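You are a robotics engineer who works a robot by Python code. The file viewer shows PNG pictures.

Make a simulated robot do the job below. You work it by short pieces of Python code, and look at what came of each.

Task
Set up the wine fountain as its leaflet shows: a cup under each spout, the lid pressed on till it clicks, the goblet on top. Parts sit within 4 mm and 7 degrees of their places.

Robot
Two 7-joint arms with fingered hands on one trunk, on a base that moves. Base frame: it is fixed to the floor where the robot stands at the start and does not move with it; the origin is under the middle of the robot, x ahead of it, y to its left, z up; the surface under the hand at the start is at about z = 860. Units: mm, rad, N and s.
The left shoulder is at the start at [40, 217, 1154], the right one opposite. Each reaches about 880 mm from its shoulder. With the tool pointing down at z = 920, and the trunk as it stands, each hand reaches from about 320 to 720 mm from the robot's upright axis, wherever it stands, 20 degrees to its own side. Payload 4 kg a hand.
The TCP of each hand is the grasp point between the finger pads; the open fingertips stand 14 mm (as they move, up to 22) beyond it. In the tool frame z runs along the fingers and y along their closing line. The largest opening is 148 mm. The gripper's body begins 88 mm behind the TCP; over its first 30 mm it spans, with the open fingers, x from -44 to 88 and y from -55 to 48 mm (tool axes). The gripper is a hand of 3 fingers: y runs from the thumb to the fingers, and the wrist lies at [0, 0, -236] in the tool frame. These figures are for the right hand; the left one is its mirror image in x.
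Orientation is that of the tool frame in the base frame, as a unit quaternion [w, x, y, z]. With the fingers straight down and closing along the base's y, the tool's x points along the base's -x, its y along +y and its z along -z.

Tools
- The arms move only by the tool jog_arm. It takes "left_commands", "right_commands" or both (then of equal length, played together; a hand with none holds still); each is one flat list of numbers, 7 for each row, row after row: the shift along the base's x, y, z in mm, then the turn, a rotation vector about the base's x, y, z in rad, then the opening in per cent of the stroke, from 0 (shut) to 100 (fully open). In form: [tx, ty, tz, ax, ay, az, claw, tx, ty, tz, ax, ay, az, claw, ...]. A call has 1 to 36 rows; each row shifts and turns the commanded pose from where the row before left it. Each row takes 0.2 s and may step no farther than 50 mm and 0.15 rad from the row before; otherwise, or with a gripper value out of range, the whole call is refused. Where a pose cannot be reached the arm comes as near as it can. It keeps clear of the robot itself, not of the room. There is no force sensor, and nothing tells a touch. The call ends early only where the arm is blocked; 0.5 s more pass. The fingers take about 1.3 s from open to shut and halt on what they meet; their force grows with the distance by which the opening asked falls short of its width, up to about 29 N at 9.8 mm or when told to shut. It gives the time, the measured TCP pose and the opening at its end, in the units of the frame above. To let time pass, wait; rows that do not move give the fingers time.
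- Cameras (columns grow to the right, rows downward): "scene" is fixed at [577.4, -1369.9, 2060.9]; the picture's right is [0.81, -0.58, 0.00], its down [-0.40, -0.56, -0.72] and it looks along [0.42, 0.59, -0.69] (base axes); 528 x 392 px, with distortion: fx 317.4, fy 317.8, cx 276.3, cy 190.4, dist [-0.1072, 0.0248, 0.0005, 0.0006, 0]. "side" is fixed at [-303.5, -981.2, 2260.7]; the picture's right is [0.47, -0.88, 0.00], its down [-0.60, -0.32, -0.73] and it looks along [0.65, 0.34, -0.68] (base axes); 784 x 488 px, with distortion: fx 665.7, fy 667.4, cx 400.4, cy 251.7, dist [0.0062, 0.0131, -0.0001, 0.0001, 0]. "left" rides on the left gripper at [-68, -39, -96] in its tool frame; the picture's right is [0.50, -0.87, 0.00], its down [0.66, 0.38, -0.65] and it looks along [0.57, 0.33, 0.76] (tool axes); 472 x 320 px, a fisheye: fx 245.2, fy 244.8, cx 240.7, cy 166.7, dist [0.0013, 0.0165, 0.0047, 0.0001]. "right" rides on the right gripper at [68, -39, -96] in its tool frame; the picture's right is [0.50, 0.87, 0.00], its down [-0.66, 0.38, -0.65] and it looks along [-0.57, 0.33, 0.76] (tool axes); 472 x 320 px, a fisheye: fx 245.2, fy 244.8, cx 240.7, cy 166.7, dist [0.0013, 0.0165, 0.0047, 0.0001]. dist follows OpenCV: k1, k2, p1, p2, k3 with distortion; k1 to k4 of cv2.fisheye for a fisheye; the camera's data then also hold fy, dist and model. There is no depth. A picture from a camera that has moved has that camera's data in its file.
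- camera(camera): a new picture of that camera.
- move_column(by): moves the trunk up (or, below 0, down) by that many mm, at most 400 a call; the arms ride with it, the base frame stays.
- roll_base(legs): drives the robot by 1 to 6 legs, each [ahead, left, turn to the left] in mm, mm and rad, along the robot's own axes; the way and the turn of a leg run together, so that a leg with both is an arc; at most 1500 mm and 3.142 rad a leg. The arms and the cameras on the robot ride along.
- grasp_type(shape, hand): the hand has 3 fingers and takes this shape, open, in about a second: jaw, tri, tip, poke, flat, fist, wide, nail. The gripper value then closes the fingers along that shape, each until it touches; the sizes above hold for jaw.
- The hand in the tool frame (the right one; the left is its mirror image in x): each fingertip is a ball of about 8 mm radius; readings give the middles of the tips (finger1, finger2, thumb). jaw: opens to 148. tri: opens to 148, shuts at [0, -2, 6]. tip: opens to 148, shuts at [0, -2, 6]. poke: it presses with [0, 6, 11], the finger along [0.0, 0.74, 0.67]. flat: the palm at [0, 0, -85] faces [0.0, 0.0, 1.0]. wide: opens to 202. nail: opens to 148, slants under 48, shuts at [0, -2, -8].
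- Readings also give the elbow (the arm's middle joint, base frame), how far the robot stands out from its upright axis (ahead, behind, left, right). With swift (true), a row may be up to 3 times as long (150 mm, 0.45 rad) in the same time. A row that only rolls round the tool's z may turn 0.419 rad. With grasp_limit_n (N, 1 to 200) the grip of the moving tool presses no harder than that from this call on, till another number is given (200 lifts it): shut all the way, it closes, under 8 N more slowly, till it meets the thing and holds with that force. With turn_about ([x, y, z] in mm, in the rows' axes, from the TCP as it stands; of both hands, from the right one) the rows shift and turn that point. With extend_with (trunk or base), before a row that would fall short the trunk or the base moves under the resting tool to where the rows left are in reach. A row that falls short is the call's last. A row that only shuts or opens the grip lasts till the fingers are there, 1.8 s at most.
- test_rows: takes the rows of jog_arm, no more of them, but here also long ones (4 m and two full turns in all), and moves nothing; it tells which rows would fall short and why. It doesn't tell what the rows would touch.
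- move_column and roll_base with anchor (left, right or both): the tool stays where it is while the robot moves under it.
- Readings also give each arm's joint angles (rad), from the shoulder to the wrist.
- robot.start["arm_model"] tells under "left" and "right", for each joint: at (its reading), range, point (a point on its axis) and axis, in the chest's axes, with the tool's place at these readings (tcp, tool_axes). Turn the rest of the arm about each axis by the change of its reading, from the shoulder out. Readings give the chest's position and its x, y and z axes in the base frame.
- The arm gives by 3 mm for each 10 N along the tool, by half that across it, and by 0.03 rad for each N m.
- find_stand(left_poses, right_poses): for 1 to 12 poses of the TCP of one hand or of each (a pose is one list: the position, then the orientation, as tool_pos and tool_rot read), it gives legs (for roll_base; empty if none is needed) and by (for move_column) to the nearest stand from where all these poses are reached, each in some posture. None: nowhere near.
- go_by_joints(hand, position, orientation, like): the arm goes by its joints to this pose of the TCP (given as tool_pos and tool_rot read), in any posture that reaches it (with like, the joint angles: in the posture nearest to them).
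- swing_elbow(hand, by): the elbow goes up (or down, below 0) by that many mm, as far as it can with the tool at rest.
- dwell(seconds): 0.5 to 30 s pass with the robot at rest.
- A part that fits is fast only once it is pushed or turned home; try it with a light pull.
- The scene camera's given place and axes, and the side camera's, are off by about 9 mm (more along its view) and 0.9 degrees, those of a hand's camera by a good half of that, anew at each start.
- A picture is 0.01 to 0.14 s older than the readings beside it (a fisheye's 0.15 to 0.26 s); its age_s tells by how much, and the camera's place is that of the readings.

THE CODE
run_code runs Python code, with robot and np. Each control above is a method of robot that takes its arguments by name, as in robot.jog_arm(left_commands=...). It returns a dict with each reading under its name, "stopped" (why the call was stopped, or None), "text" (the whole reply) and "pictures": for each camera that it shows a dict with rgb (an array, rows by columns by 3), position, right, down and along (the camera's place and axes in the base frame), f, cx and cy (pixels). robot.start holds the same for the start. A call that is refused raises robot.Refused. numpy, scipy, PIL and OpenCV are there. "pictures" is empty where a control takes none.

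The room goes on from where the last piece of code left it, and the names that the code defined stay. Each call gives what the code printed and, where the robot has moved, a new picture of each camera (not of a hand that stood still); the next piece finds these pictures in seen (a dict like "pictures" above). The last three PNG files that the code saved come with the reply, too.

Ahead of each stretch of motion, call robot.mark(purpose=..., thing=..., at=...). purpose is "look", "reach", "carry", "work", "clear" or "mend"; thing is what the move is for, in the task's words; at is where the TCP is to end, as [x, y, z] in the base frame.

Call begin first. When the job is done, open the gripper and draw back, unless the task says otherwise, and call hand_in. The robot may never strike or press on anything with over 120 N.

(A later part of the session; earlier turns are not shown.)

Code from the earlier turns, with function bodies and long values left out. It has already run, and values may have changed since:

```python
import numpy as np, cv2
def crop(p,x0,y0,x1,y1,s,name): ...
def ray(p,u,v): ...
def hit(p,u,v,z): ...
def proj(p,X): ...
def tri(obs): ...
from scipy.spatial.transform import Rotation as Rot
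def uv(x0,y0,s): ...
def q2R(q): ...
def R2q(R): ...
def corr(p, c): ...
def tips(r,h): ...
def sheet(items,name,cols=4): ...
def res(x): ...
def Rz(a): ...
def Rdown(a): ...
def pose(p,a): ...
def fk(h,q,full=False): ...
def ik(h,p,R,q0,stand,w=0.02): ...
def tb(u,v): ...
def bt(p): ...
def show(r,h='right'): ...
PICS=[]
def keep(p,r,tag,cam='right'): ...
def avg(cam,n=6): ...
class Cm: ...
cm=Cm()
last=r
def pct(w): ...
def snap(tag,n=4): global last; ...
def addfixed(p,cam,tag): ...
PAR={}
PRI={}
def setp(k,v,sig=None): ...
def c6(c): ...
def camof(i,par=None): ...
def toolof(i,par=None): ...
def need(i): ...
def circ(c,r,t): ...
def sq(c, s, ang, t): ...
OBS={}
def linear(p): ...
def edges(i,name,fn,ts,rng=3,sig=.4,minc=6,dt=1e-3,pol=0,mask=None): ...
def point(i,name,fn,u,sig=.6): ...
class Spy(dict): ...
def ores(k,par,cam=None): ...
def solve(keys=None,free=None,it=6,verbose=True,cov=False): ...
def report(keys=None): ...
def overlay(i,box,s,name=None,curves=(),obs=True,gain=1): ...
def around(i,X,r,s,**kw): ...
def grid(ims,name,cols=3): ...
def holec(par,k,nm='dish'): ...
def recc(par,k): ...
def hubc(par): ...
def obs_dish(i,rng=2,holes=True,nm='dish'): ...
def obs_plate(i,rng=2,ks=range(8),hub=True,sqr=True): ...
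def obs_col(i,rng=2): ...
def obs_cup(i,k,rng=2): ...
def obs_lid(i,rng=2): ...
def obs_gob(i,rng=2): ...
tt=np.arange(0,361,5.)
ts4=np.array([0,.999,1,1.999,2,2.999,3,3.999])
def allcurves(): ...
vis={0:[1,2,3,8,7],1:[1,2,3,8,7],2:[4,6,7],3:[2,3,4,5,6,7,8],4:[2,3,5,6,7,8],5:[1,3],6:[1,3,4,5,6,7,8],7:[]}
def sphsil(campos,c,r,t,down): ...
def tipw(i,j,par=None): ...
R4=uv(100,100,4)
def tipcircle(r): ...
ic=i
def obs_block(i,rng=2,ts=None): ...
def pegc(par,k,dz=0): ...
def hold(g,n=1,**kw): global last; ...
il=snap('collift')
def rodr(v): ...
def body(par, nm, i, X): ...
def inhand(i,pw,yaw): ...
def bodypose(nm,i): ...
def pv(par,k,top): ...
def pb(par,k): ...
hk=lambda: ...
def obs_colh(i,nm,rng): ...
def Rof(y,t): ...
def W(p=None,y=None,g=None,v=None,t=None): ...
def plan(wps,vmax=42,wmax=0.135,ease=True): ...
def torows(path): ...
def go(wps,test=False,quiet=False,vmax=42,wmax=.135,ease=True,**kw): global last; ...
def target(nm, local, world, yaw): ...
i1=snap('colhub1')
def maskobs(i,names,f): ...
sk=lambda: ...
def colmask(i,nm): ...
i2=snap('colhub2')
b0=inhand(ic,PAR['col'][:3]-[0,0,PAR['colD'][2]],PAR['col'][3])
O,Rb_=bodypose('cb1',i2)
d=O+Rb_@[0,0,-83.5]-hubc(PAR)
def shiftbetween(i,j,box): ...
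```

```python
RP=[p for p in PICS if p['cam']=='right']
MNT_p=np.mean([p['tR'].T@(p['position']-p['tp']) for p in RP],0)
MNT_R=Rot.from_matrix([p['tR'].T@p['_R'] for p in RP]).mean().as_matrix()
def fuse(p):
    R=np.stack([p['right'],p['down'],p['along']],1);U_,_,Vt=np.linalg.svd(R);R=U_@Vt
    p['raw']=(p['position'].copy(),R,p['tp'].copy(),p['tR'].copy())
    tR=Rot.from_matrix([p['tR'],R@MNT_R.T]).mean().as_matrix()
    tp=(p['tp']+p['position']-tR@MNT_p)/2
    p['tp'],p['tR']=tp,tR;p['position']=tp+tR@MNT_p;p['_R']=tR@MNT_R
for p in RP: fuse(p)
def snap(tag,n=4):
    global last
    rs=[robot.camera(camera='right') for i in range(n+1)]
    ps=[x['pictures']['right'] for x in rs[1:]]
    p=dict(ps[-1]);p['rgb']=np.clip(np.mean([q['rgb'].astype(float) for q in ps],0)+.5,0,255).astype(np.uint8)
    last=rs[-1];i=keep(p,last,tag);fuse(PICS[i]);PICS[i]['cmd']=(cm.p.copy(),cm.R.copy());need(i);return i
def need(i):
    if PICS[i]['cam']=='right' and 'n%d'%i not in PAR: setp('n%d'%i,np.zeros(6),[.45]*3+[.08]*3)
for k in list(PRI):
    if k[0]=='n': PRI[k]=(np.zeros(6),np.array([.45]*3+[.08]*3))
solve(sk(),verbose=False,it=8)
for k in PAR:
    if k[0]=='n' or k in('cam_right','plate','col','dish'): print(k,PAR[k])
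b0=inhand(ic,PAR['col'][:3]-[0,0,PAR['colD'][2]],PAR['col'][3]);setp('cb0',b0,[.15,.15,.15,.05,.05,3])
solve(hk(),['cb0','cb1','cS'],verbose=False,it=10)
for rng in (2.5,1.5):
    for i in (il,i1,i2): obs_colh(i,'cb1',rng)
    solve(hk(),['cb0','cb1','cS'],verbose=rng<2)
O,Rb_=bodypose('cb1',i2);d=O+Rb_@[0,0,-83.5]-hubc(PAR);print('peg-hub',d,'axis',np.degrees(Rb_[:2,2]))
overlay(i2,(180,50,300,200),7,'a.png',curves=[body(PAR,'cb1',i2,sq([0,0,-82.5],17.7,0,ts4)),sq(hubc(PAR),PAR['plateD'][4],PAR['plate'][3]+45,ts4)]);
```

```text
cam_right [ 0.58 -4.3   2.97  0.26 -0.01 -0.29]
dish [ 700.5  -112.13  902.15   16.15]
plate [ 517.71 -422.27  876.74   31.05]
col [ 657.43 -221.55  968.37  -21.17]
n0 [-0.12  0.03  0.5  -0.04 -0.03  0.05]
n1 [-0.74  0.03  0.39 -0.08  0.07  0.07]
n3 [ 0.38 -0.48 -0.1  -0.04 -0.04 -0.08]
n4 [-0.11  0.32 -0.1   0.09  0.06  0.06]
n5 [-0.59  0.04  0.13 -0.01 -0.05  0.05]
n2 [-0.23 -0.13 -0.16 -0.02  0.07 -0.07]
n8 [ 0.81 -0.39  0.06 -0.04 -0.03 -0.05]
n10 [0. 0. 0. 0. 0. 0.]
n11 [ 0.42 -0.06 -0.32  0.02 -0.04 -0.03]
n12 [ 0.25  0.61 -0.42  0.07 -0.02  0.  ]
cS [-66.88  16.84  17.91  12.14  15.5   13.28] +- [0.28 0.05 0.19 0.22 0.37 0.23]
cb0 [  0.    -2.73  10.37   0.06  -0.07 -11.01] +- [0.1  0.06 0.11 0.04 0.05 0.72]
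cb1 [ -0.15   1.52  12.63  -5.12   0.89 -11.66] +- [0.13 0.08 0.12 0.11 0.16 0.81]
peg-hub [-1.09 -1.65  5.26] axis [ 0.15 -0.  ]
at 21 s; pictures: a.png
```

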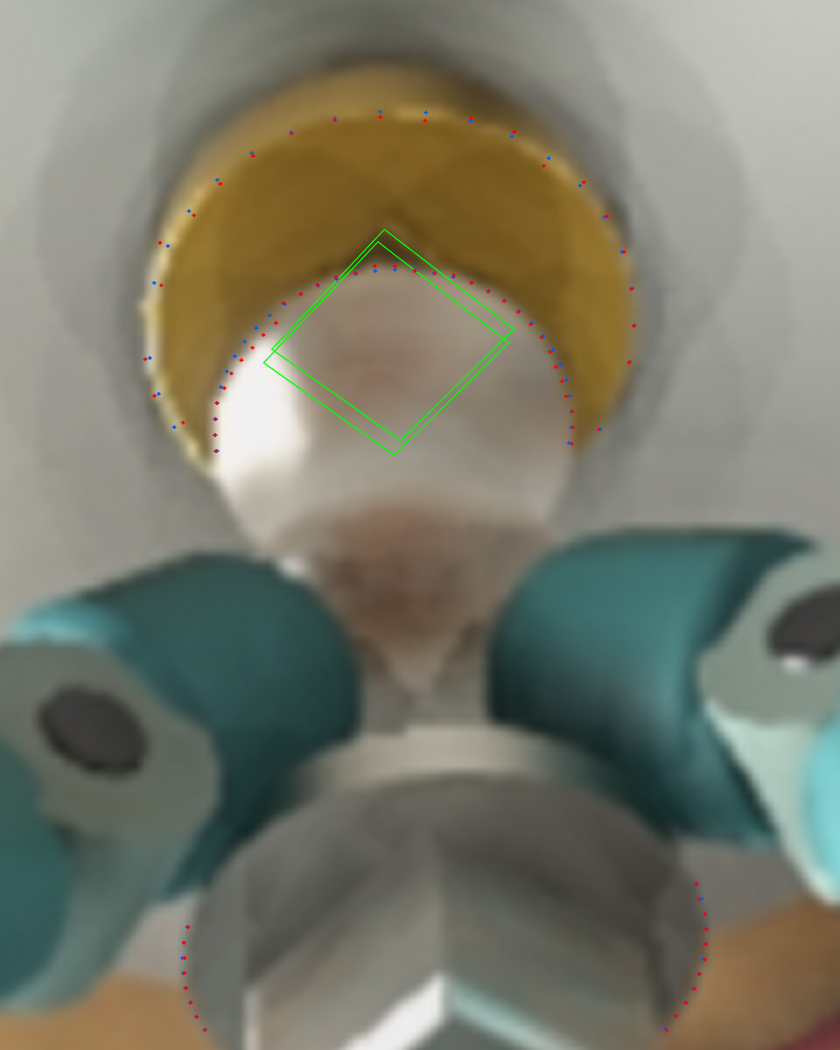

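```python
def colcheck(tag,nm):
    i=snap(tag)
    setp(nm,PAR['cb1'],[1,1,1,2,2,.3])
    for rng in (3,1.5):
        obs_plate(i,rng,sqr=False);maskobs(i,['plO','rec','hub'],colmask(i,'cb1'))
        solve([k for k in sk() if k[0]==i],['n%d'%i],verbose=False,it=4)
        obs_colh(i,nm,rng);solve([k for k in hk() if k[0]==i],[nm],verbose=False)
    O,Rb_=bodypose(nm,i);d=O+Rb_@[0,0,-83.5]-hubc(PAR);print('peg-hub',d,'axis',np.degrees(Rb_[:2,2]),'inhand change',PAR[nm]-PAR['cb1'],'tcp-cmd',toolof(i)[0]-cm.p)
    overlay(i,(180,50,300,230),6,'a.png');return i
go([W(cm.p+[1.0,1.5,-2]),W(cm.p+[1.0,1.5,-9.3],v=3)]);i3=colcheck('colhub3','cb4')
```

```text
t 22.1 pos [519.0, -423.6, 957.5] yaw -2.3 w 16.7 err [ 0.33 -0.73 -0.03] [-0.01  0.17 -0.19] q [ 1.78  2.09 -1.69  1.35 -2.26  2.    0.53] chest 1222.0
Traceback (most recent call last):
  File "code30", line 11, in <module>
    go([W(cm.p+[1.0,1.5,-2]),W(cm.p+[1.0,1.5,-9.3],v=3)]);i3=colcheck('colhub3','cb4')
                                                             ~~~~~~~~^^^^^^^^^^^^^^^^^
  File "code30", line 3, in colcheck
    i=snap(tag)
  File "code29", line 17, in snap
    last=rs[-1];i=keep(p,last,tag);fuse(PICS[i]);PICS[i]['cmd']=(cm.p.copy(),cm.R.copy());need(i);return i
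                  ~~~~^^^^^^^^^^^^
  File "code10", line 4, in keep
    p=dict(p);p['tag']=tag;p['cam']=cam;p['tp']=np.array(r['right_tool_pos']);p['tR']=q2R(r['right_tool_rot']);p['tips']=np.array(r['right_fingertips']);p['w']=r['right_gripper_width'];PICS.append(p);return len(PICS)-1
                                                         ~^^^^^^^^^^^^^^^^^^
KeyError: 'right_tool_pos'
at 22 s; pictures: scene, right, side
```

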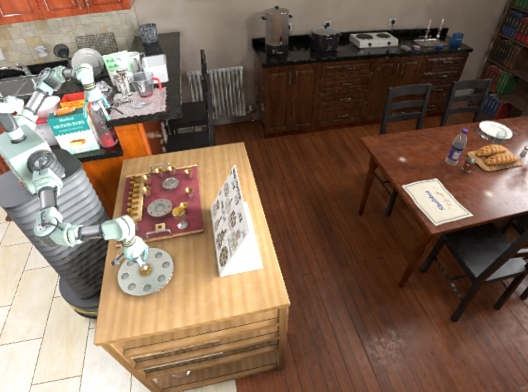

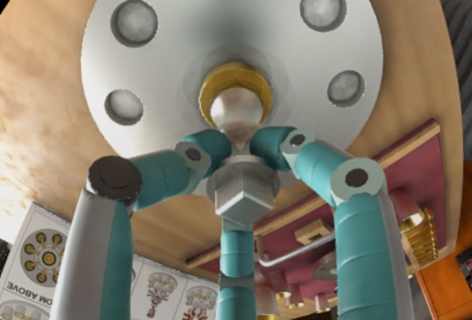

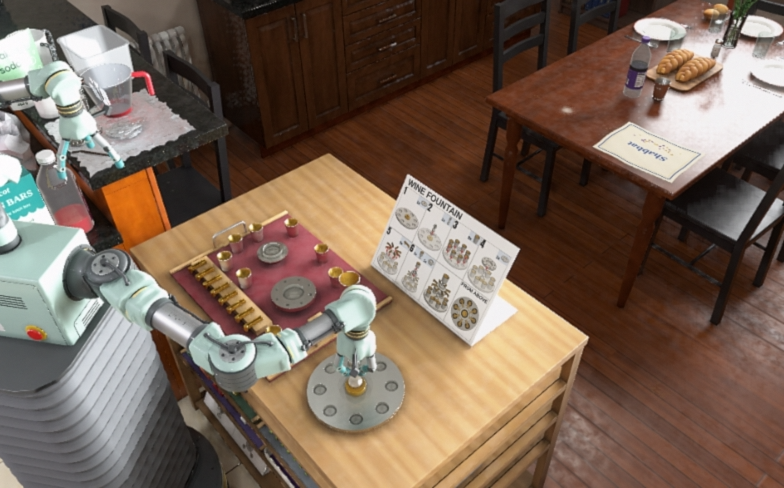

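```python
def snap(tag,n=4):
    rs=[robot.camera(camera='right') for i in range(n+1)]
    ps=[x['pictures']['right'] for x in rs[1:]]
    p=dict(ps[-1]);p['rgb']=np.clip(np.mean([q['rgb'].astype(float) for q in ps],0)+.5,0,255).astype(np.uint8)
    i=keep(p,last,tag);fuse(PICS[i]);PICS[i]['cmd']=(cm.p.copy(),cm.R.copy());need(i);return i
last={'right_tool_pos':[519.0,-423.6,957.5],'right_tool_rot':R2q(rodr([-0.01,0.17,-0.19])@cm.R),'right_fingertips':PICS[i2]['tips'],'right_gripper_width':16.7}
i3=colcheck('colhub3','cb4')
print([robot.camera(camera='right')['pictures']['right']['position'] for k in range(3)])
```

```text
peg-hub [-1.29 -0.87 -3.74] axis [1.35 0.18] inhand change [ 0.5   0.16  0.06 -0.18  1.11 -0.  ] tcp-cmd [-0.5  -0.56  0.1 ]
[array([ 448.7, -468.3, 1049.5]), array([ 448.7, -468.3, 1049.5]), array([ 448.7, -468.3, 1049.5])]
at 22 s; pictures: a.png
```

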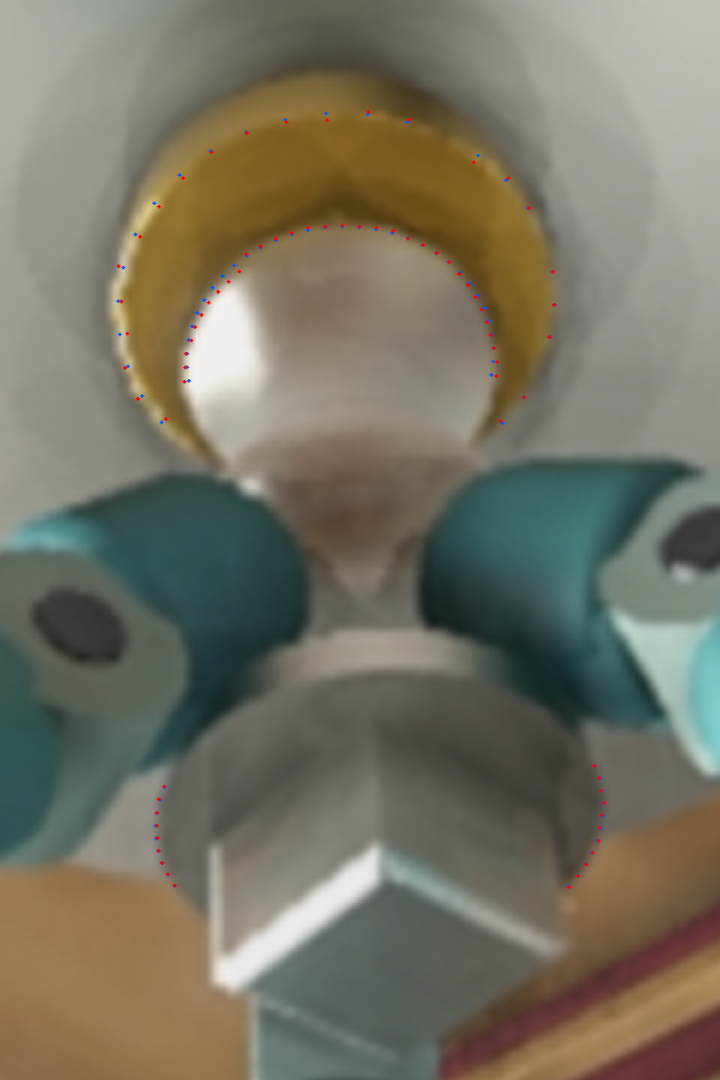

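```python
robot.mark(purpose='work',thing='column',at=[518,-423,945])
go([W(cm.p+[-1.0,-.2,-12.5],v=3)]);i4=colcheck('colhub4','cb5')
```

```text
t 23.7 pos [517.7, -423.1, 948.2] yaw -2.3 w 16.8 err [ 0.03 -0.03  3.17] [-0.13  0.05 -0.08] q [ 1.86  2.1  -1.75  1.35 -2.3   2.    0.52] chest 1226.8
peg-hub [  0.31   0.22 -13.47] axis [-0.13 -0.18] inhand change [ 0.34  0.15  0.4   0.28 -0.22 -0.  ] tcp-cmd [0.14 0.23 2.55]
at 24 s; pictures: scene, right, side, a.png
```

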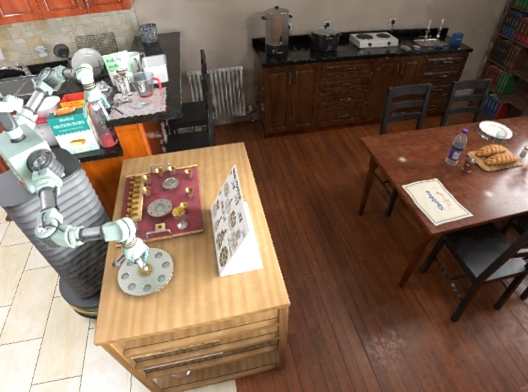

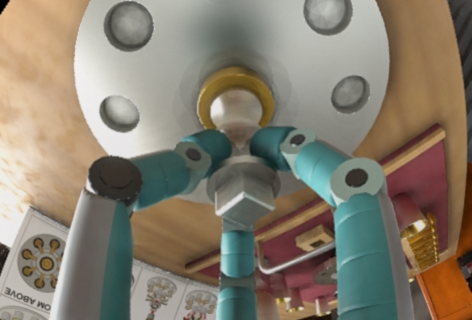

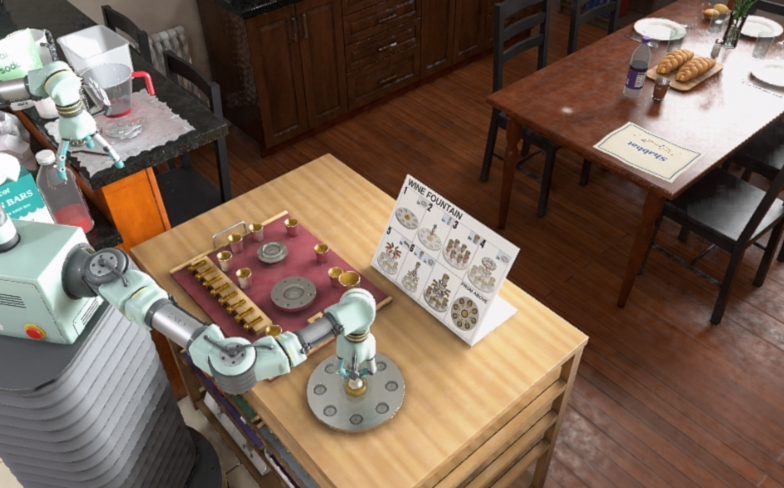

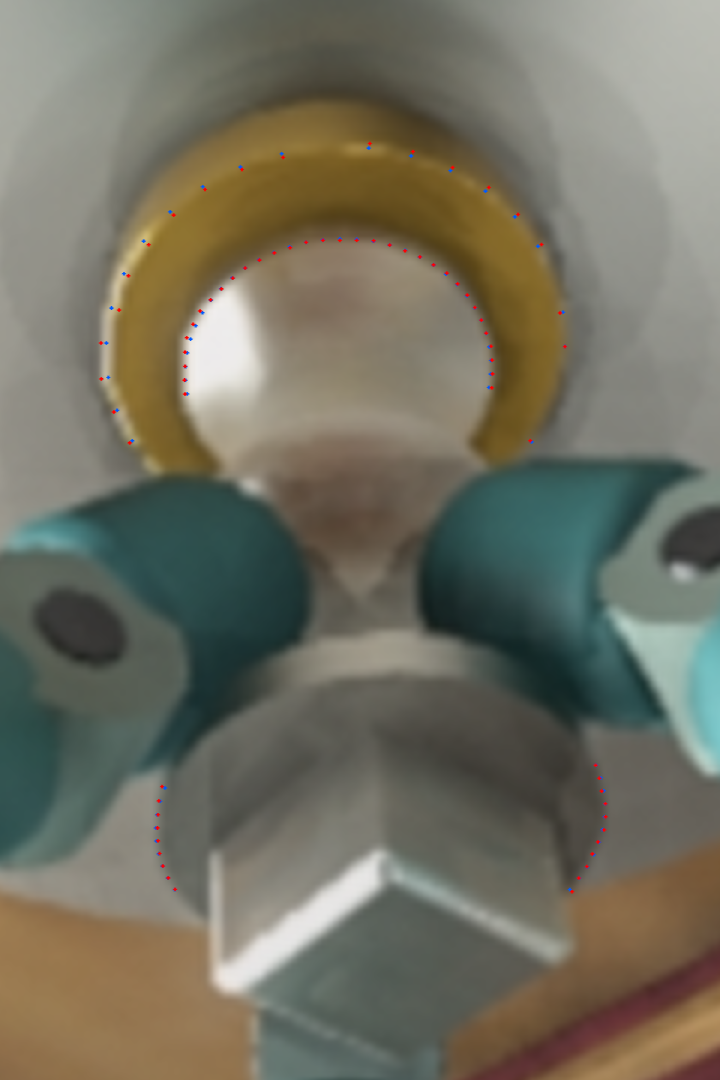

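```python
go([W(cm.p+[0,0,-4],v=2)]);i5=colcheck('colhub5','cb6')
go([W(cm.p+[0,0,9.5],v=4)]);i6=colcheck('colhub6','cb7');print(PAR['n%d'%i5],PAR['n%d'%i6])
```

```text
t 24.4 pos [518.8, -423.2, 947.4] yaw -2.3 w 17.3 err [ 1.13 -0.13  6.37] [-0.24 -0.06 -0.08] q [ 1.86  2.1  -1.75  1.35 -2.3   1.99  0.52] chest 1227.2
peg-hub [  0.32   0.25 -13.41] axis [-0.1  -0.04] inhand change [ 0.31  0.17  0.81  0.25 -0.13 -0.  ] tcp-cmd [0.23 0.45 6.21]
t 25.5 pos [518.2, -422.6, 950.8] yaw -2.3 w 16.9 err [0.53 0.47 0.27] [ 0.1   0.16 -0.07] q [ 1.84  2.1  -1.73  1.36 -2.29  2.    0.53] chest 1227.9
peg-hub [  0.32   0.19 -12.89] axis [-0.43 -0.33] inhand change [ 0.33  0.07  0.29  0.43 -0.54 -0.  ] tcp-cmd [-0.29  0.06 -2.25]
[-0.41  0.45 -0.35  0.09  0.04 -0.04] [ 0.44 -0.5  -2.77  0.01 -0.05  0.03]
at 25 s; pictures: scene, right, side, a.png
```

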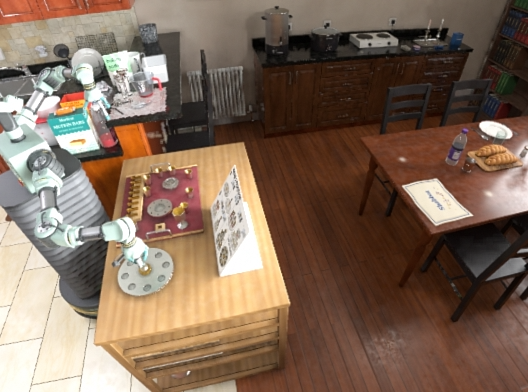

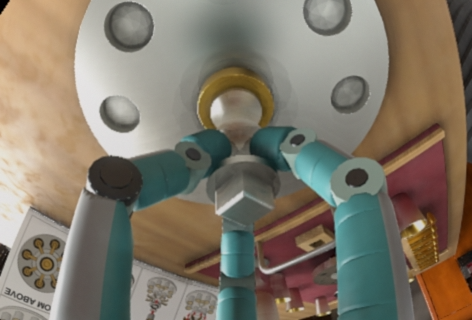

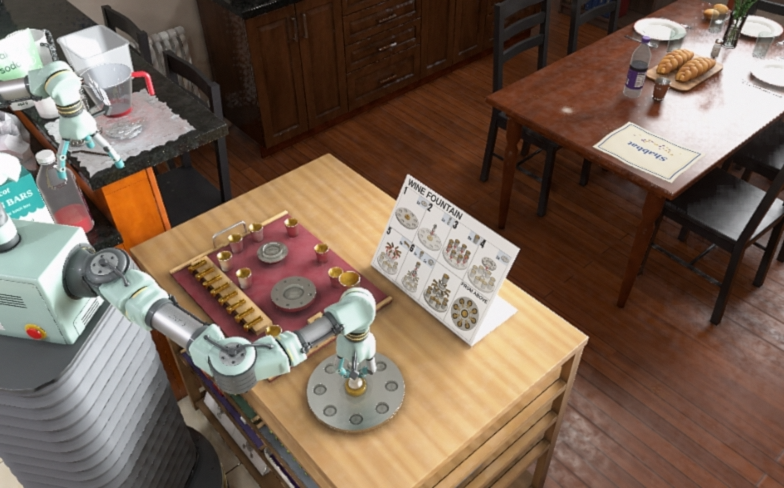

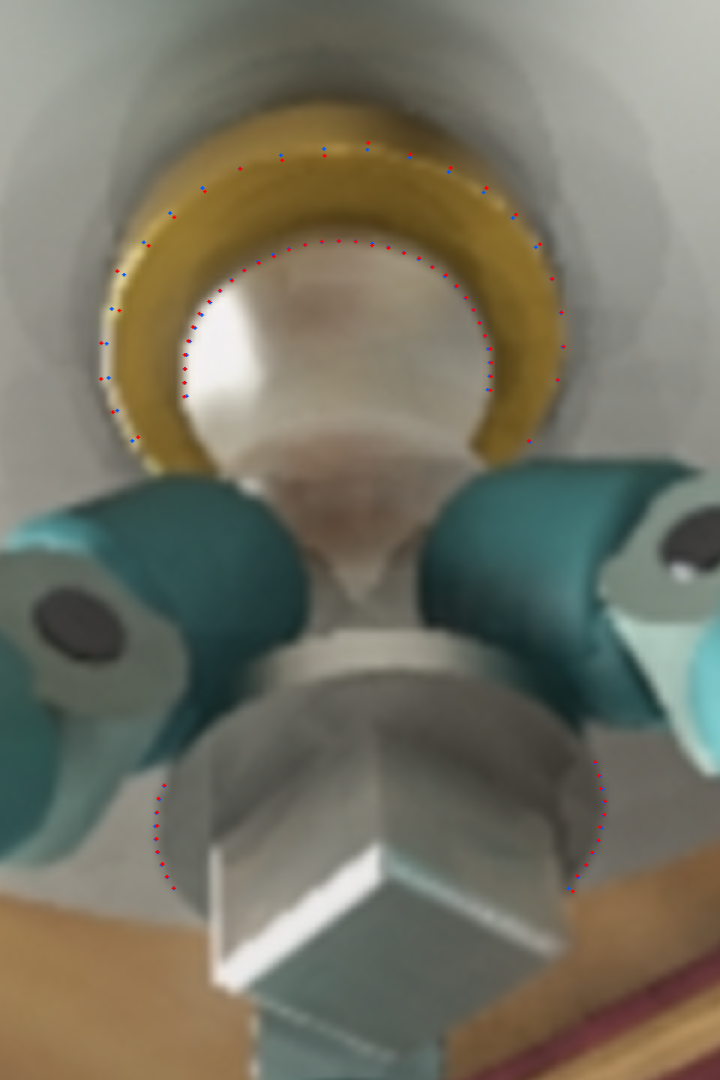

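```python
robot.mark(purpose='clear',thing='column',at=[518,-423,1010])
go([W(cm.p+[0,0,-3.5],v=2)],quiet=True)
go([W(g=pct(60))],quiet=True,grasp_limit_n=200)
go([W(cm.p+[0,-2,30],g=pct(66),v=20),W([520,-418,1010],t=[0,0],g=pct(70))]);i7=snap('coldone')
def fingerpt(i,u,az,side):
    # point on the plane parallel to a finger's plane, offset toward the camera
    c=camof(i);tp,tR=toolof(i);d=tR.T@ray(c,*u);o=tR.T@(c['position']-tp)
    e=np.array([np.cos(np.radians(az)),np.sin(np.radians(az)),0]);n=np.array([-e[1],e[0],0])*side
    s_=(10.5-o@n)/(d@n);X=o+s_*d;return np.array([X@e,X[2]])
for i,L_,R_ in [(4,[(68,102),(47,166)],[(407,103),(427,170)]),(5,[(101,117),(39,171)],[(378,112),(426,171)]),(ic,[(150,136),(72,169)],[(337,124),(397,170)]),(il,[(192,154),(114,174)],[(297,138),(356,177)])]:
    print(PICS[i]['w'],'thumb',[fingerpt(i,u,-90,1) for u in L_],'f1',[fingerpt(i,u,30,-1) for u in R_])
overlay(i7,(0,0,472,320),2.5,'a.png',curves=allcurves()[1:3]+allcurves()[15:23]+[circ(hubc(PAR)+[0,0,70],17,tt),sq(hubc(PAR)+[0,0,83.3],15.5,PAR['plate'][3]+45,ts4)]);
```

```text
t 29.1 pos [518.2, -418.2, 1009.5] yaw -2.3 w 69.8 err [-1.8 -0.2 -0.5] [-0.12 -0.11 -0.19] q [ 1.68  2.1  -1.51  1.48 -2.37  2.12  0.56] chest 1226.4
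148.0 thumb [array([ 79.38, -19.53]), array([ 68.28, -49.33])] f1 [array([ 77.61, -17.66]), array([ 66.19, -48.99])]
93.9 thumb [array([ 64.43, -19.63]), array([ 69.34, -52.06])] f1 [array([ 65.52, -15.66]), array([ 65.74, -49.16])]
54.2 thumb [array([ 44.46, -18.18]), array([ 61.22, -46.47])] f1 [array([ 48.98, -12.35]), array([ 58.32, -44.51])]
17.2 thumb [array([ 27.16, -17.96]), array([ 49.23, -41.72])] f1 [array([ 32.13, -10.32]), array([ 46.14, -40.76])]
at 29 s; pictures: scene, right, side, a.png
```

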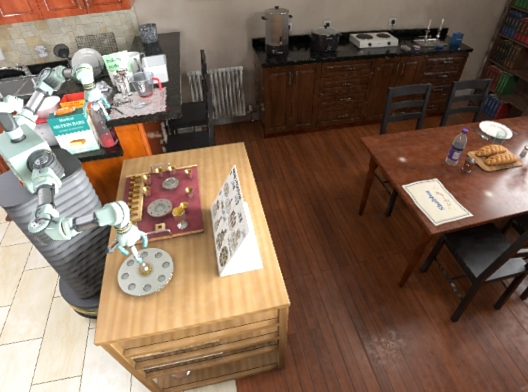

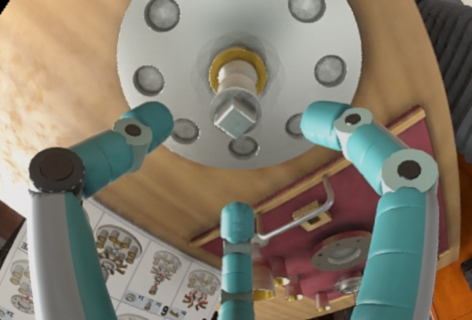

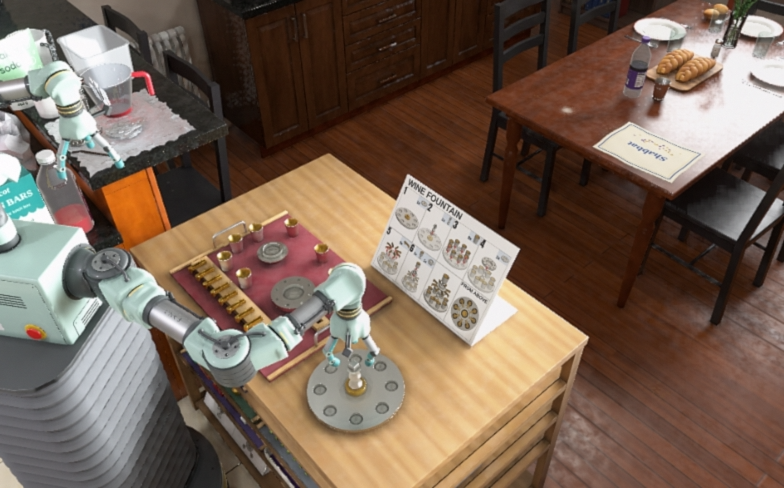

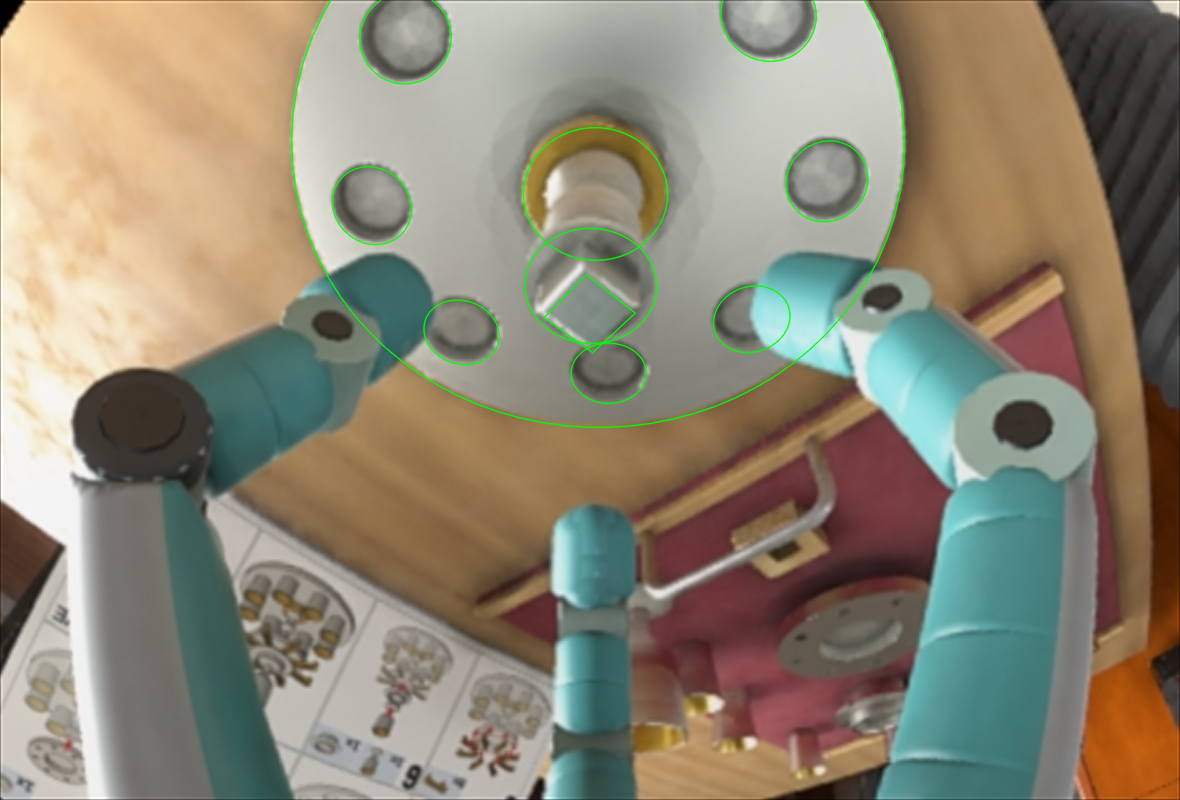

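```python
Z=uv(0,0,2.5);C4=uv(30,0,4);S5=uv(165,205,5)
def T_(n,*o):
    X,e=tri([(camof(i),*u) for i,u in o]);print(n,X,bt(X),np.array(e).ravel());return X
h1=T_('handleL a',(2,C4(621,490)),(3,Z(622,482)),(4,Z(825,612)),(6,S5(392,84)))
h2=T_('handleL b',(2,C4(838,408)),(3,Z(754,434)),(4,Z(940,568)),(6,S5(243,163)))
h3=T_('handleR a',(0,R4(165,287)),(6,S5(912,549)),(4,Z(232,52)))
h4=T_('handleR b',(0,R4(322,155)),(6,S5(754,652)))
k1=T_('rack far-left',(2,C4(922,296)),(3,Z(795,356)),(6,S5(208,256)))
k2=T_('rack far-right',(4,Z(727,42)),(0,R4(640,257)),(6,S5(534,583)))
k3=T_('rack near-left',(2,C4(1033,258)),(3,Z(862,328)))
for j,(a_,b_) in enumerate([((1052,200),(875,297)),((1020,100),(859,243))]): T_('knob',(2,C4(*a_)),(3,Z(*b_)))
for j,(a_,b_) in enumerate([((936,230),(810,321)),((896,140),(789,273))]): T_('tail',(2,C4(*a_)),(3,Z(*b_)))
T_('gobfoot',(4,Z(297,197)),(0,R4(217,343)),(6,S5(934,493)))
print(PAR['cupD'],PAR['gob'],PAR['lid'],[PAR['c%d'%k] for k in range(1,9)])
def cupcur(c,z0=868,r0=15): return [circ([*c,PAR['cupD'][0]],21,tt),circ([*c,z0],r0,tt)]
grid([around(i,[*PAR['c%d'%k],895],30,8,curves=cupcur(PAR['c%d'%k]),obs=False,gain=1.3) for i,k in [(0,1),(4,2),(4,8),(3,8),(6,8),(3,3)]],'a.png')
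grid([around(i,[*tb(548,v),895],45,7,obs=False,gain=1.2) for i,v in [(8,140),(5,150),(3,300),(6,180)]],'b.png',2)
```

```text
handleL a [862.54 183.98 921.05] [742.66 475.69] [ 0.  -0.2 -0.1  0.4 -0.5  0.4 -0.3  0.4]
handleL b [766.21 219.08 924.41] [640.14 474.66] [-0.4 -0.  -0.2  0.3  1.  -2.7  0.3 -1.5]
handleR a [ 684.08 -299.71  920.19] [745.79 -39.86] [ 0.2 -0.3 -0.3  0.1 -1.1  0.9]
handleR b [ 587.95 -261.74  915.96] [642.45 -38.14] [ 0. -0.  0. -0.]
rack far-left [715.86 217.11 884.77] [593.7  455.09] [-0.4  0.  -0.4 -0.5 -0.5 -0.2]
rack far-right [ 591.59 -114.55  886.18] [594.06 100.92] [ 1.4  0.2 -0.6  0.7  0.2  0.6]
rack near-left [667.26 233.55 888.88] [542.42 453.38] [ 0.3 -0.2 -0.3  0.2]
knob [645.46 217.09 892.98] [527.8 430.3] [ 0.2 -0.1 -0.2  0.1]
knob [629.6  175.73 894.87] [527.51 386.01] [ 0.2 -0.1 -0.2  0.1]
tail [689.23 196.13 895.49] [576.15 426.09] [ 0.6 -0.3 -0.6  0.4]
tail [675.99 156.75 897.82] [577.61 384.57] [ 0.7 -0.4 -0.7  0.5]
gobfoot [ 761.8  -265.27  871.58] [806.42  19.73] [-0.6  0.3  0.3  0.2 -0.   0.3]
[920.53  19.98] [ 755.18 -264.76  977.66   26.57] [816.94  44.29 893.5 ] [array([ 547.4 , -155.88]), array([ 807.24, -186.13]), array([875.36, -95.47]), array([931.99,  51.94]), array([861.85, 136.35]), array([792.19, 161.5 ]), array([715.86, 140.69]), array([684.78,  45.46])]
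at 29 s; pictures: a.png, b.png
```

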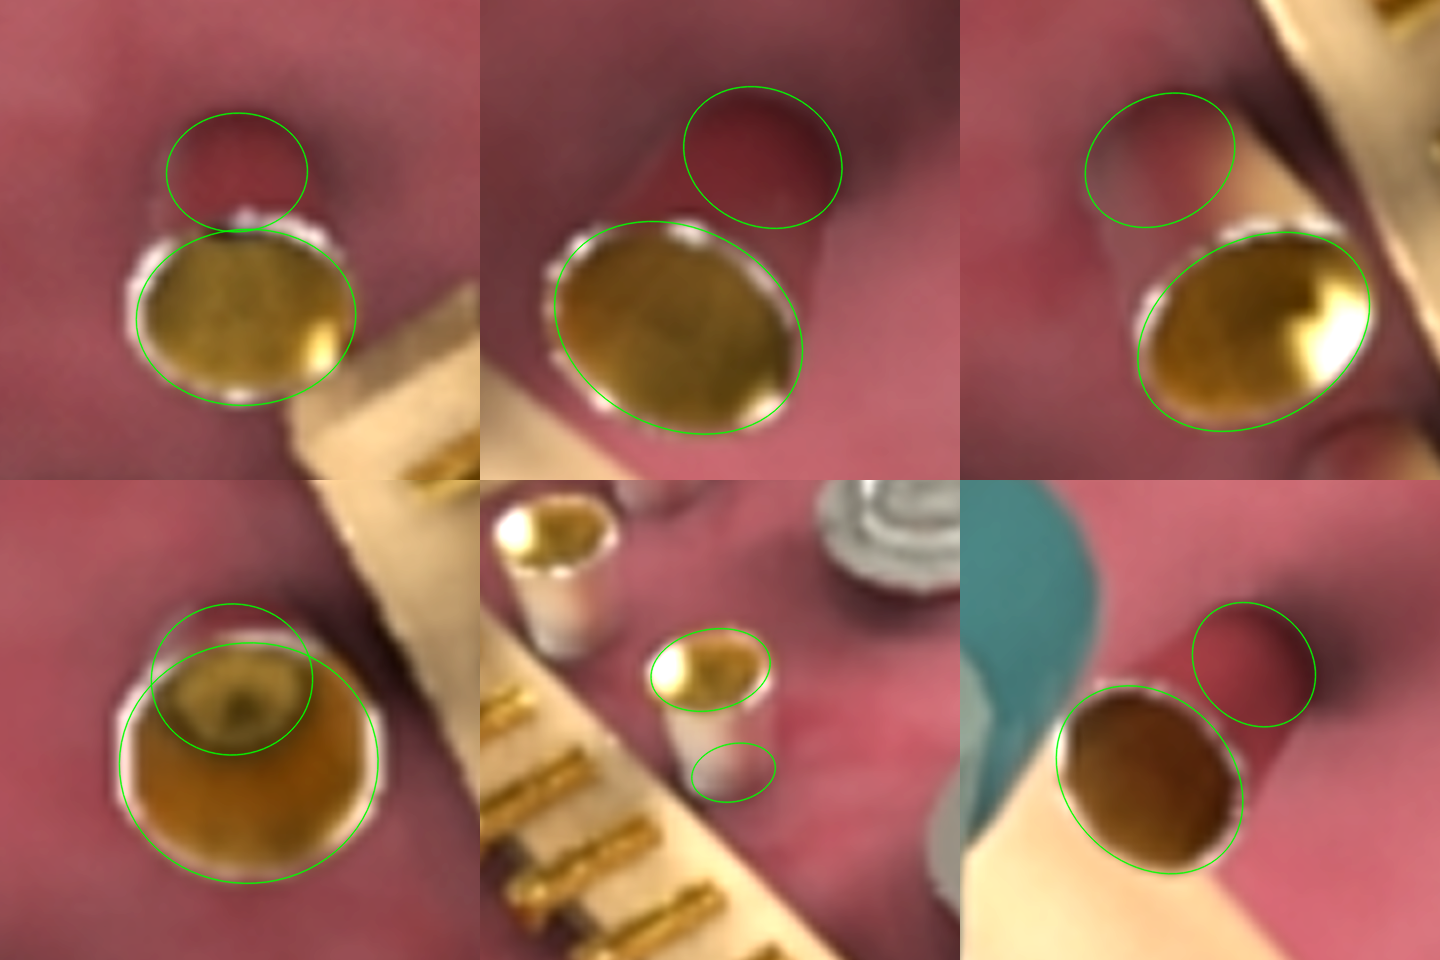

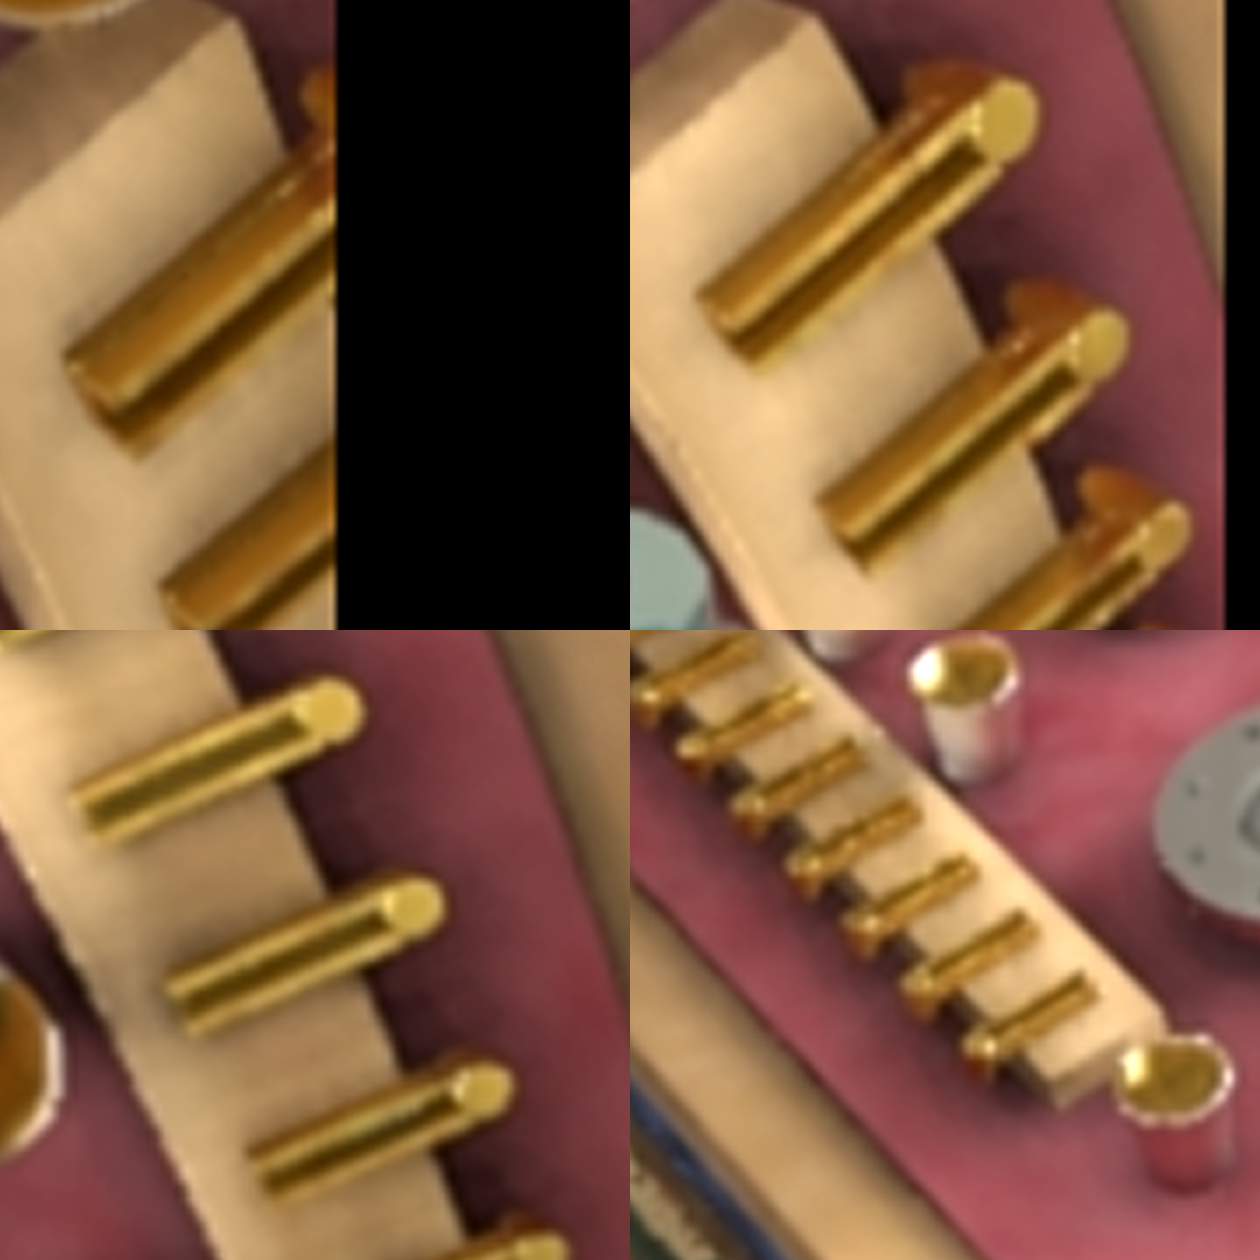

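```python
FW=[0,17,54,94,148]
FJ=np.array([[[8,6],[24,-13],[43,-39]],[[14.6,5],[30,-14],[48,-41]],[[35,6],[47,-15],[60,-45]],[[55,6],[65,-17],[68,-50]],[[82,6],[78,-18],[68,-49]]],float)
def handsph(w):
    J=np.array([[np.interp(w,FW,FJ[:,j,c]) for c in range(2)] for j in range(3)]);J=np.vstack([J,[36,-100]]);rad=[9.5,11.5,12.5,12.5];out=[]
    for az in (30,150,-90):
        e=np.array([np.cos(np.radians(az)),np.sin(np.radians(az))])
        for j in range(3):
            for f in np.arange(0,1,.2):
                q=J[j]+(J[j+1]-J[j])*f;out.append([*(e*q[0]),q[1],rad[j]+(rad[j+1]-rad[j])*f])
    out+=[[0,0,-135,50],[68,-39,-100,20]]
    return np.array(out)
WORLD={}
def cyl(n,c,r,z0,z1,r0=None): WORLD[n]=('cyl',np.array(c[:2],float),r if r0 is None else r0,r,z0,z1)
def cap(n,a,b,r): WORLD[n]=('cap',np.array(a,float),np.array(b,float),r)
def dist_obj(o,X):
    if o[0]=='cyl':
        _,c,r0,r1,z0,z1=o;rr=np.linalg.norm(X[:,:2]-c,axis=1)-np.interp(X[:,2],[z0,z1],[r0,r1]);dz=np.maximum(X[:,2]-z1,z0-X[:,2])
        return np.where((rr>0)&(dz>0),np.hypot(rr,dz),np.maximum(rr,dz))
    _,a,b,r=o;f=np.clip((X-a)@(b-a)/((b-a)@(b-a)),0,1);return np.linalg.norm(X-a-f[:,None]*(b-a),axis=1)-r
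def clear(p,y,w,skip=(),extra=None,t=(0,0)):
    S_=handsph(w)
    if extra is not None: S_=np.vstack([S_,extra])
    X=np.array(p)+S_[:,:3]@Rof(y,t).T
    return min((float((dist_obj(o,X)-S_[:,3]).min()),n) for n,o in WORLD.items() if n not in skip)
def pathclear(wps,skip=(),extra=None,**kw):
    pa=[np.r_[cm.p,cm.yaw,cm.t,cm.g]]+plan(wps,**kw);best=(1e9,)
    for a,b in zip(pa,pa[1:]):
        for f in (.25,.5,.75,1):
            s_=a+(b-a)*f;c=clear(s_[:3],s_[3],s_[6]*1.48,skip,extra,s_[4:6])
            if c[0]<best[0]: best=(round(c[0],1),c[1],s_[:3].round())
    return best
for k in range(1,9): cyl('c%d'%k,PAR['c%d'%k],22,866,920,15)
cyl('gob',[757,-265],28.5,866,978);cyl('lid',PAR['lid'],46,866,895);cyl('lid2',PAR['lid'],29,866,908);cyl('dish',PAR['dish'],63,866,903);cyl('block',[657.5,-221.5],30,866,883)
cyl('col',PAR['plate'],17.5,890,961);cyl('colpeg',PAR['plate'],12.6,960,975);cyl('hub',PAR['plate'],26,876,891);cyl('plate',PAR['plate'],122,860,877)
for v,n in [(475,'hL'),(-39,'hR')]:
    cap(n,[*tb(641,v),921],[*tb(745,v),921],4)
    for u in (641,745): cap(n+str(u),[*tb(u,v),921],[*tb(u,v),866],4)
for u in range(550,590,12): cap('rack%d'%u,[*tb(u,108),877],[*tb(u,447),877],10)
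for j in range(8): cap('s%d'%j,[*tb(527,128+43*j),892],[*tb(575,127+43*j),892],6)
for f in np.arange(0,1.01,.1): cap('leaf%.1f'%f,[*tb(952+148*f,113),860+270*f],[*tb(952+148*f,-305),860+270*f],8)
CUPZ=916   # TCP height: fingertips' middles 9 mm under the rim
for k in range(1,9):
    print('c%d'%k,[int(clear([*PAR['c%d'%k],CUPZ],y,62,skip=['c%d'%k])[0]) for y in range(-60,60,10)])
order=[5,4,6,3,7,2,0,1];done=[]
for k in order:
    c=recc(PAR,k)
    print('r%d'%k,[int(clear([c[0],c[1],CUPZ+6],y,54)[0]) for y in range(-60,60,10)])
    cyl('p%d'%k,c,22,873,927,15)
for k in order: del WORLD['p%d'%k]
```

```text
c1 [21, 23, 26, 31, 35, 30, 26, 23, 22, 20, 20, 20]
c2 [7, -1, -7, -8, -5, 2, 12, 18, 18, 18, 18, 17]
c3 [37, 32, 30, 31, 34, 39, 46, 54, 59, 57, 51, 43]
c4 [29, 34, 32, 28, 27, 28, 32, 28, 25, 24, 24, 26]
c5 [-12, -9, -5, 0, 6, 2, -2, -3, -2, 2, -1, -8]
c6 [-11, -8, -4, 0, 6, 0, -5, -9, -12, -12, -12, -12]
c7 [14, 16, 9, 3, 0, 0, 3, 3, 5, 9, 13, 13]
c8 [15, 18, 16, 12, 8, 6, 7, 10, 13, 10, 10, 11]
r5 [5, 13, 22, 29, 29, 29, 29, 24, 15, 7, 2, 1]
r4 [-5, -2, 3, 9, 10, 4, 1, 3, 7, 1, -3, -5]
r6 [0, 6, 4, 1, 3, 9, 11, 4, -1, -4, -5, -3]
r3 [7, 2, 1, 5, 4, -1, -4, -5, -3, 0, 6, 13]
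r7 [1, -3, -5, -5, -2, 3, 7, 2, 1, 5, 13, 7]
r2 [1, -3, -5, -5, -2, 3, 9, 10, 4, 1, 3, 7]
r0 [1, 3, 9, 11, 4, -1, -4, -5, -3, 0, 6, 4]
r1 [-5, -2, 3, 7, 2, 1, 5, 4, -1, -4, -5, -5]
at 29 s; pictures: none, as the robot has not moved
```

```python
def goldedges(i,name,fn,ts,rng=3,sig=.4,**kw):
    P_=PICS[i]
    if '_gold' not in P_:
        a=P_['rgb'].astype(float);g=np.clip((a[...,1]-a[...,2])/(a[...,1]+a[...,2]+15),0,.45)*400;P_['_gold']=np.repeat(g[...,None],3,2)
    sv=P_.get('_lin');P_['_lin']=P_['_gold']
    edges(i,name,fn,ts,rng,sig,minc=12,**kw)
    if sv is None: del P_['_lin']
    else: P_['_lin']=sv
def bestyaw(p,w,skip,near,span=60,need_=9,step=5,extra=None):
    ys=np.arange(near-span,near+span+.1,step);cs=np.array([clear(p,y,w,skip,extra)[0] for y in ys])
    sc=np.minimum(cs,need_+8)*np.where(cs<need_,1,1)-np.abs(ys-near)*.04
    j=sc.argmax();return float(ys[j]),float(cs[j])
for i,ks in vis.items():
    for k in ks: OBS.pop((i,'c%d'%k),None)
setp('cupD',[919,19.])
def obs_cup(i,k,rng=2):
    goldedges(i,'c%d'%k,lambda p,t:circ([*p['c%d'%k],p['cupD'][0]],p['cupD'][1],t),np.arange(0,360,10.),rng,sig=.6,pol=1)
vis[8]=[1]
base_keys=lambda:[k for k in sk() if k[0]<=i2]
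for rng in (3,2,1.5):
    for i,ks in vis.items():
        for k in ks:
            if i!=6: obs_cup(i,k,rng)
    solve(base_keys(),verbose=False,it=3)
print(PAR['cupD'],PAR['cam_right'],[PAR['c%d'%k] for k in range(1,9)],[len(OBS[k]['ts']) for k in OBS if k[1] in['c%d'%j for j in range(1,9)]])
c=PAR['c1'];robot.mark(purpose='reach',thing='cup',at=[*map(float,c),CUPZ])
wp=[W([(520+c[0])/2,-280,1010],-6,pct(66)),W([*c,965],-10,pct(64))];print(pathclear(wp))
go(wp);j1=snap('c1hover')
for rng in (3,1.5): obs_cup(j1,1,rng);solve(base_keys()+[(j1,'c1')],verbose=False,it=3)
print(PAR['c1'],PAR['cupD'],PAR['cam_right'])
grid([around(j1,[*PAR['c1'],900],60,5,gain=1.3),around(j1,[*PAR['c1'],900],60,5,gain=1.3,obs=False,curves=[circ([*PAR['c1'],919],22,tt),circ([*PAR['c1'],867],15,tt)]),around(4,[*PAR['c2'],900],30,10,gain=1.3)],'a.png')
```

```text
[917.71  18.07] [-0.57 -2.45  4.9   0.29 -0.06 -0.26] [array([ 551.09, -155.62]), array([ 812.71, -187.15]), array([880.76, -95.44]), array([937.45,  53.02]), array([866.25, 137.9 ]), array([796.53, 162.65]), array([719.52, 141.67]), array([687.42,  46.14])] [16, 33, 31, 29, 23, 22, 36, 28, 36, 28, 25, 28, 36, 36, 36, 33, 36, 36, 35, 36, 35, 36, 36, 25, 22, 30, 29, 18, 25]
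(19.5, 'colpeg', array([ 523., -388., 1010.]))
t 31.6 pos [550.4, -155.4, 965.3] yaw -10.0 w 64.4 err [-0.69  0.22  0.3 ] [-0.01 -0.11 -0.33] q [ 2.04  2.01 -1.93  2.34 -2.44  2.19  1.64] chest 1223.9
[ 551.72 -155.97] [917.45  18.09] [-1.27 -2.5   5.36  0.29 -0.07 -0.24]
at 32 s; pictures: scene, right, side, a.png
```

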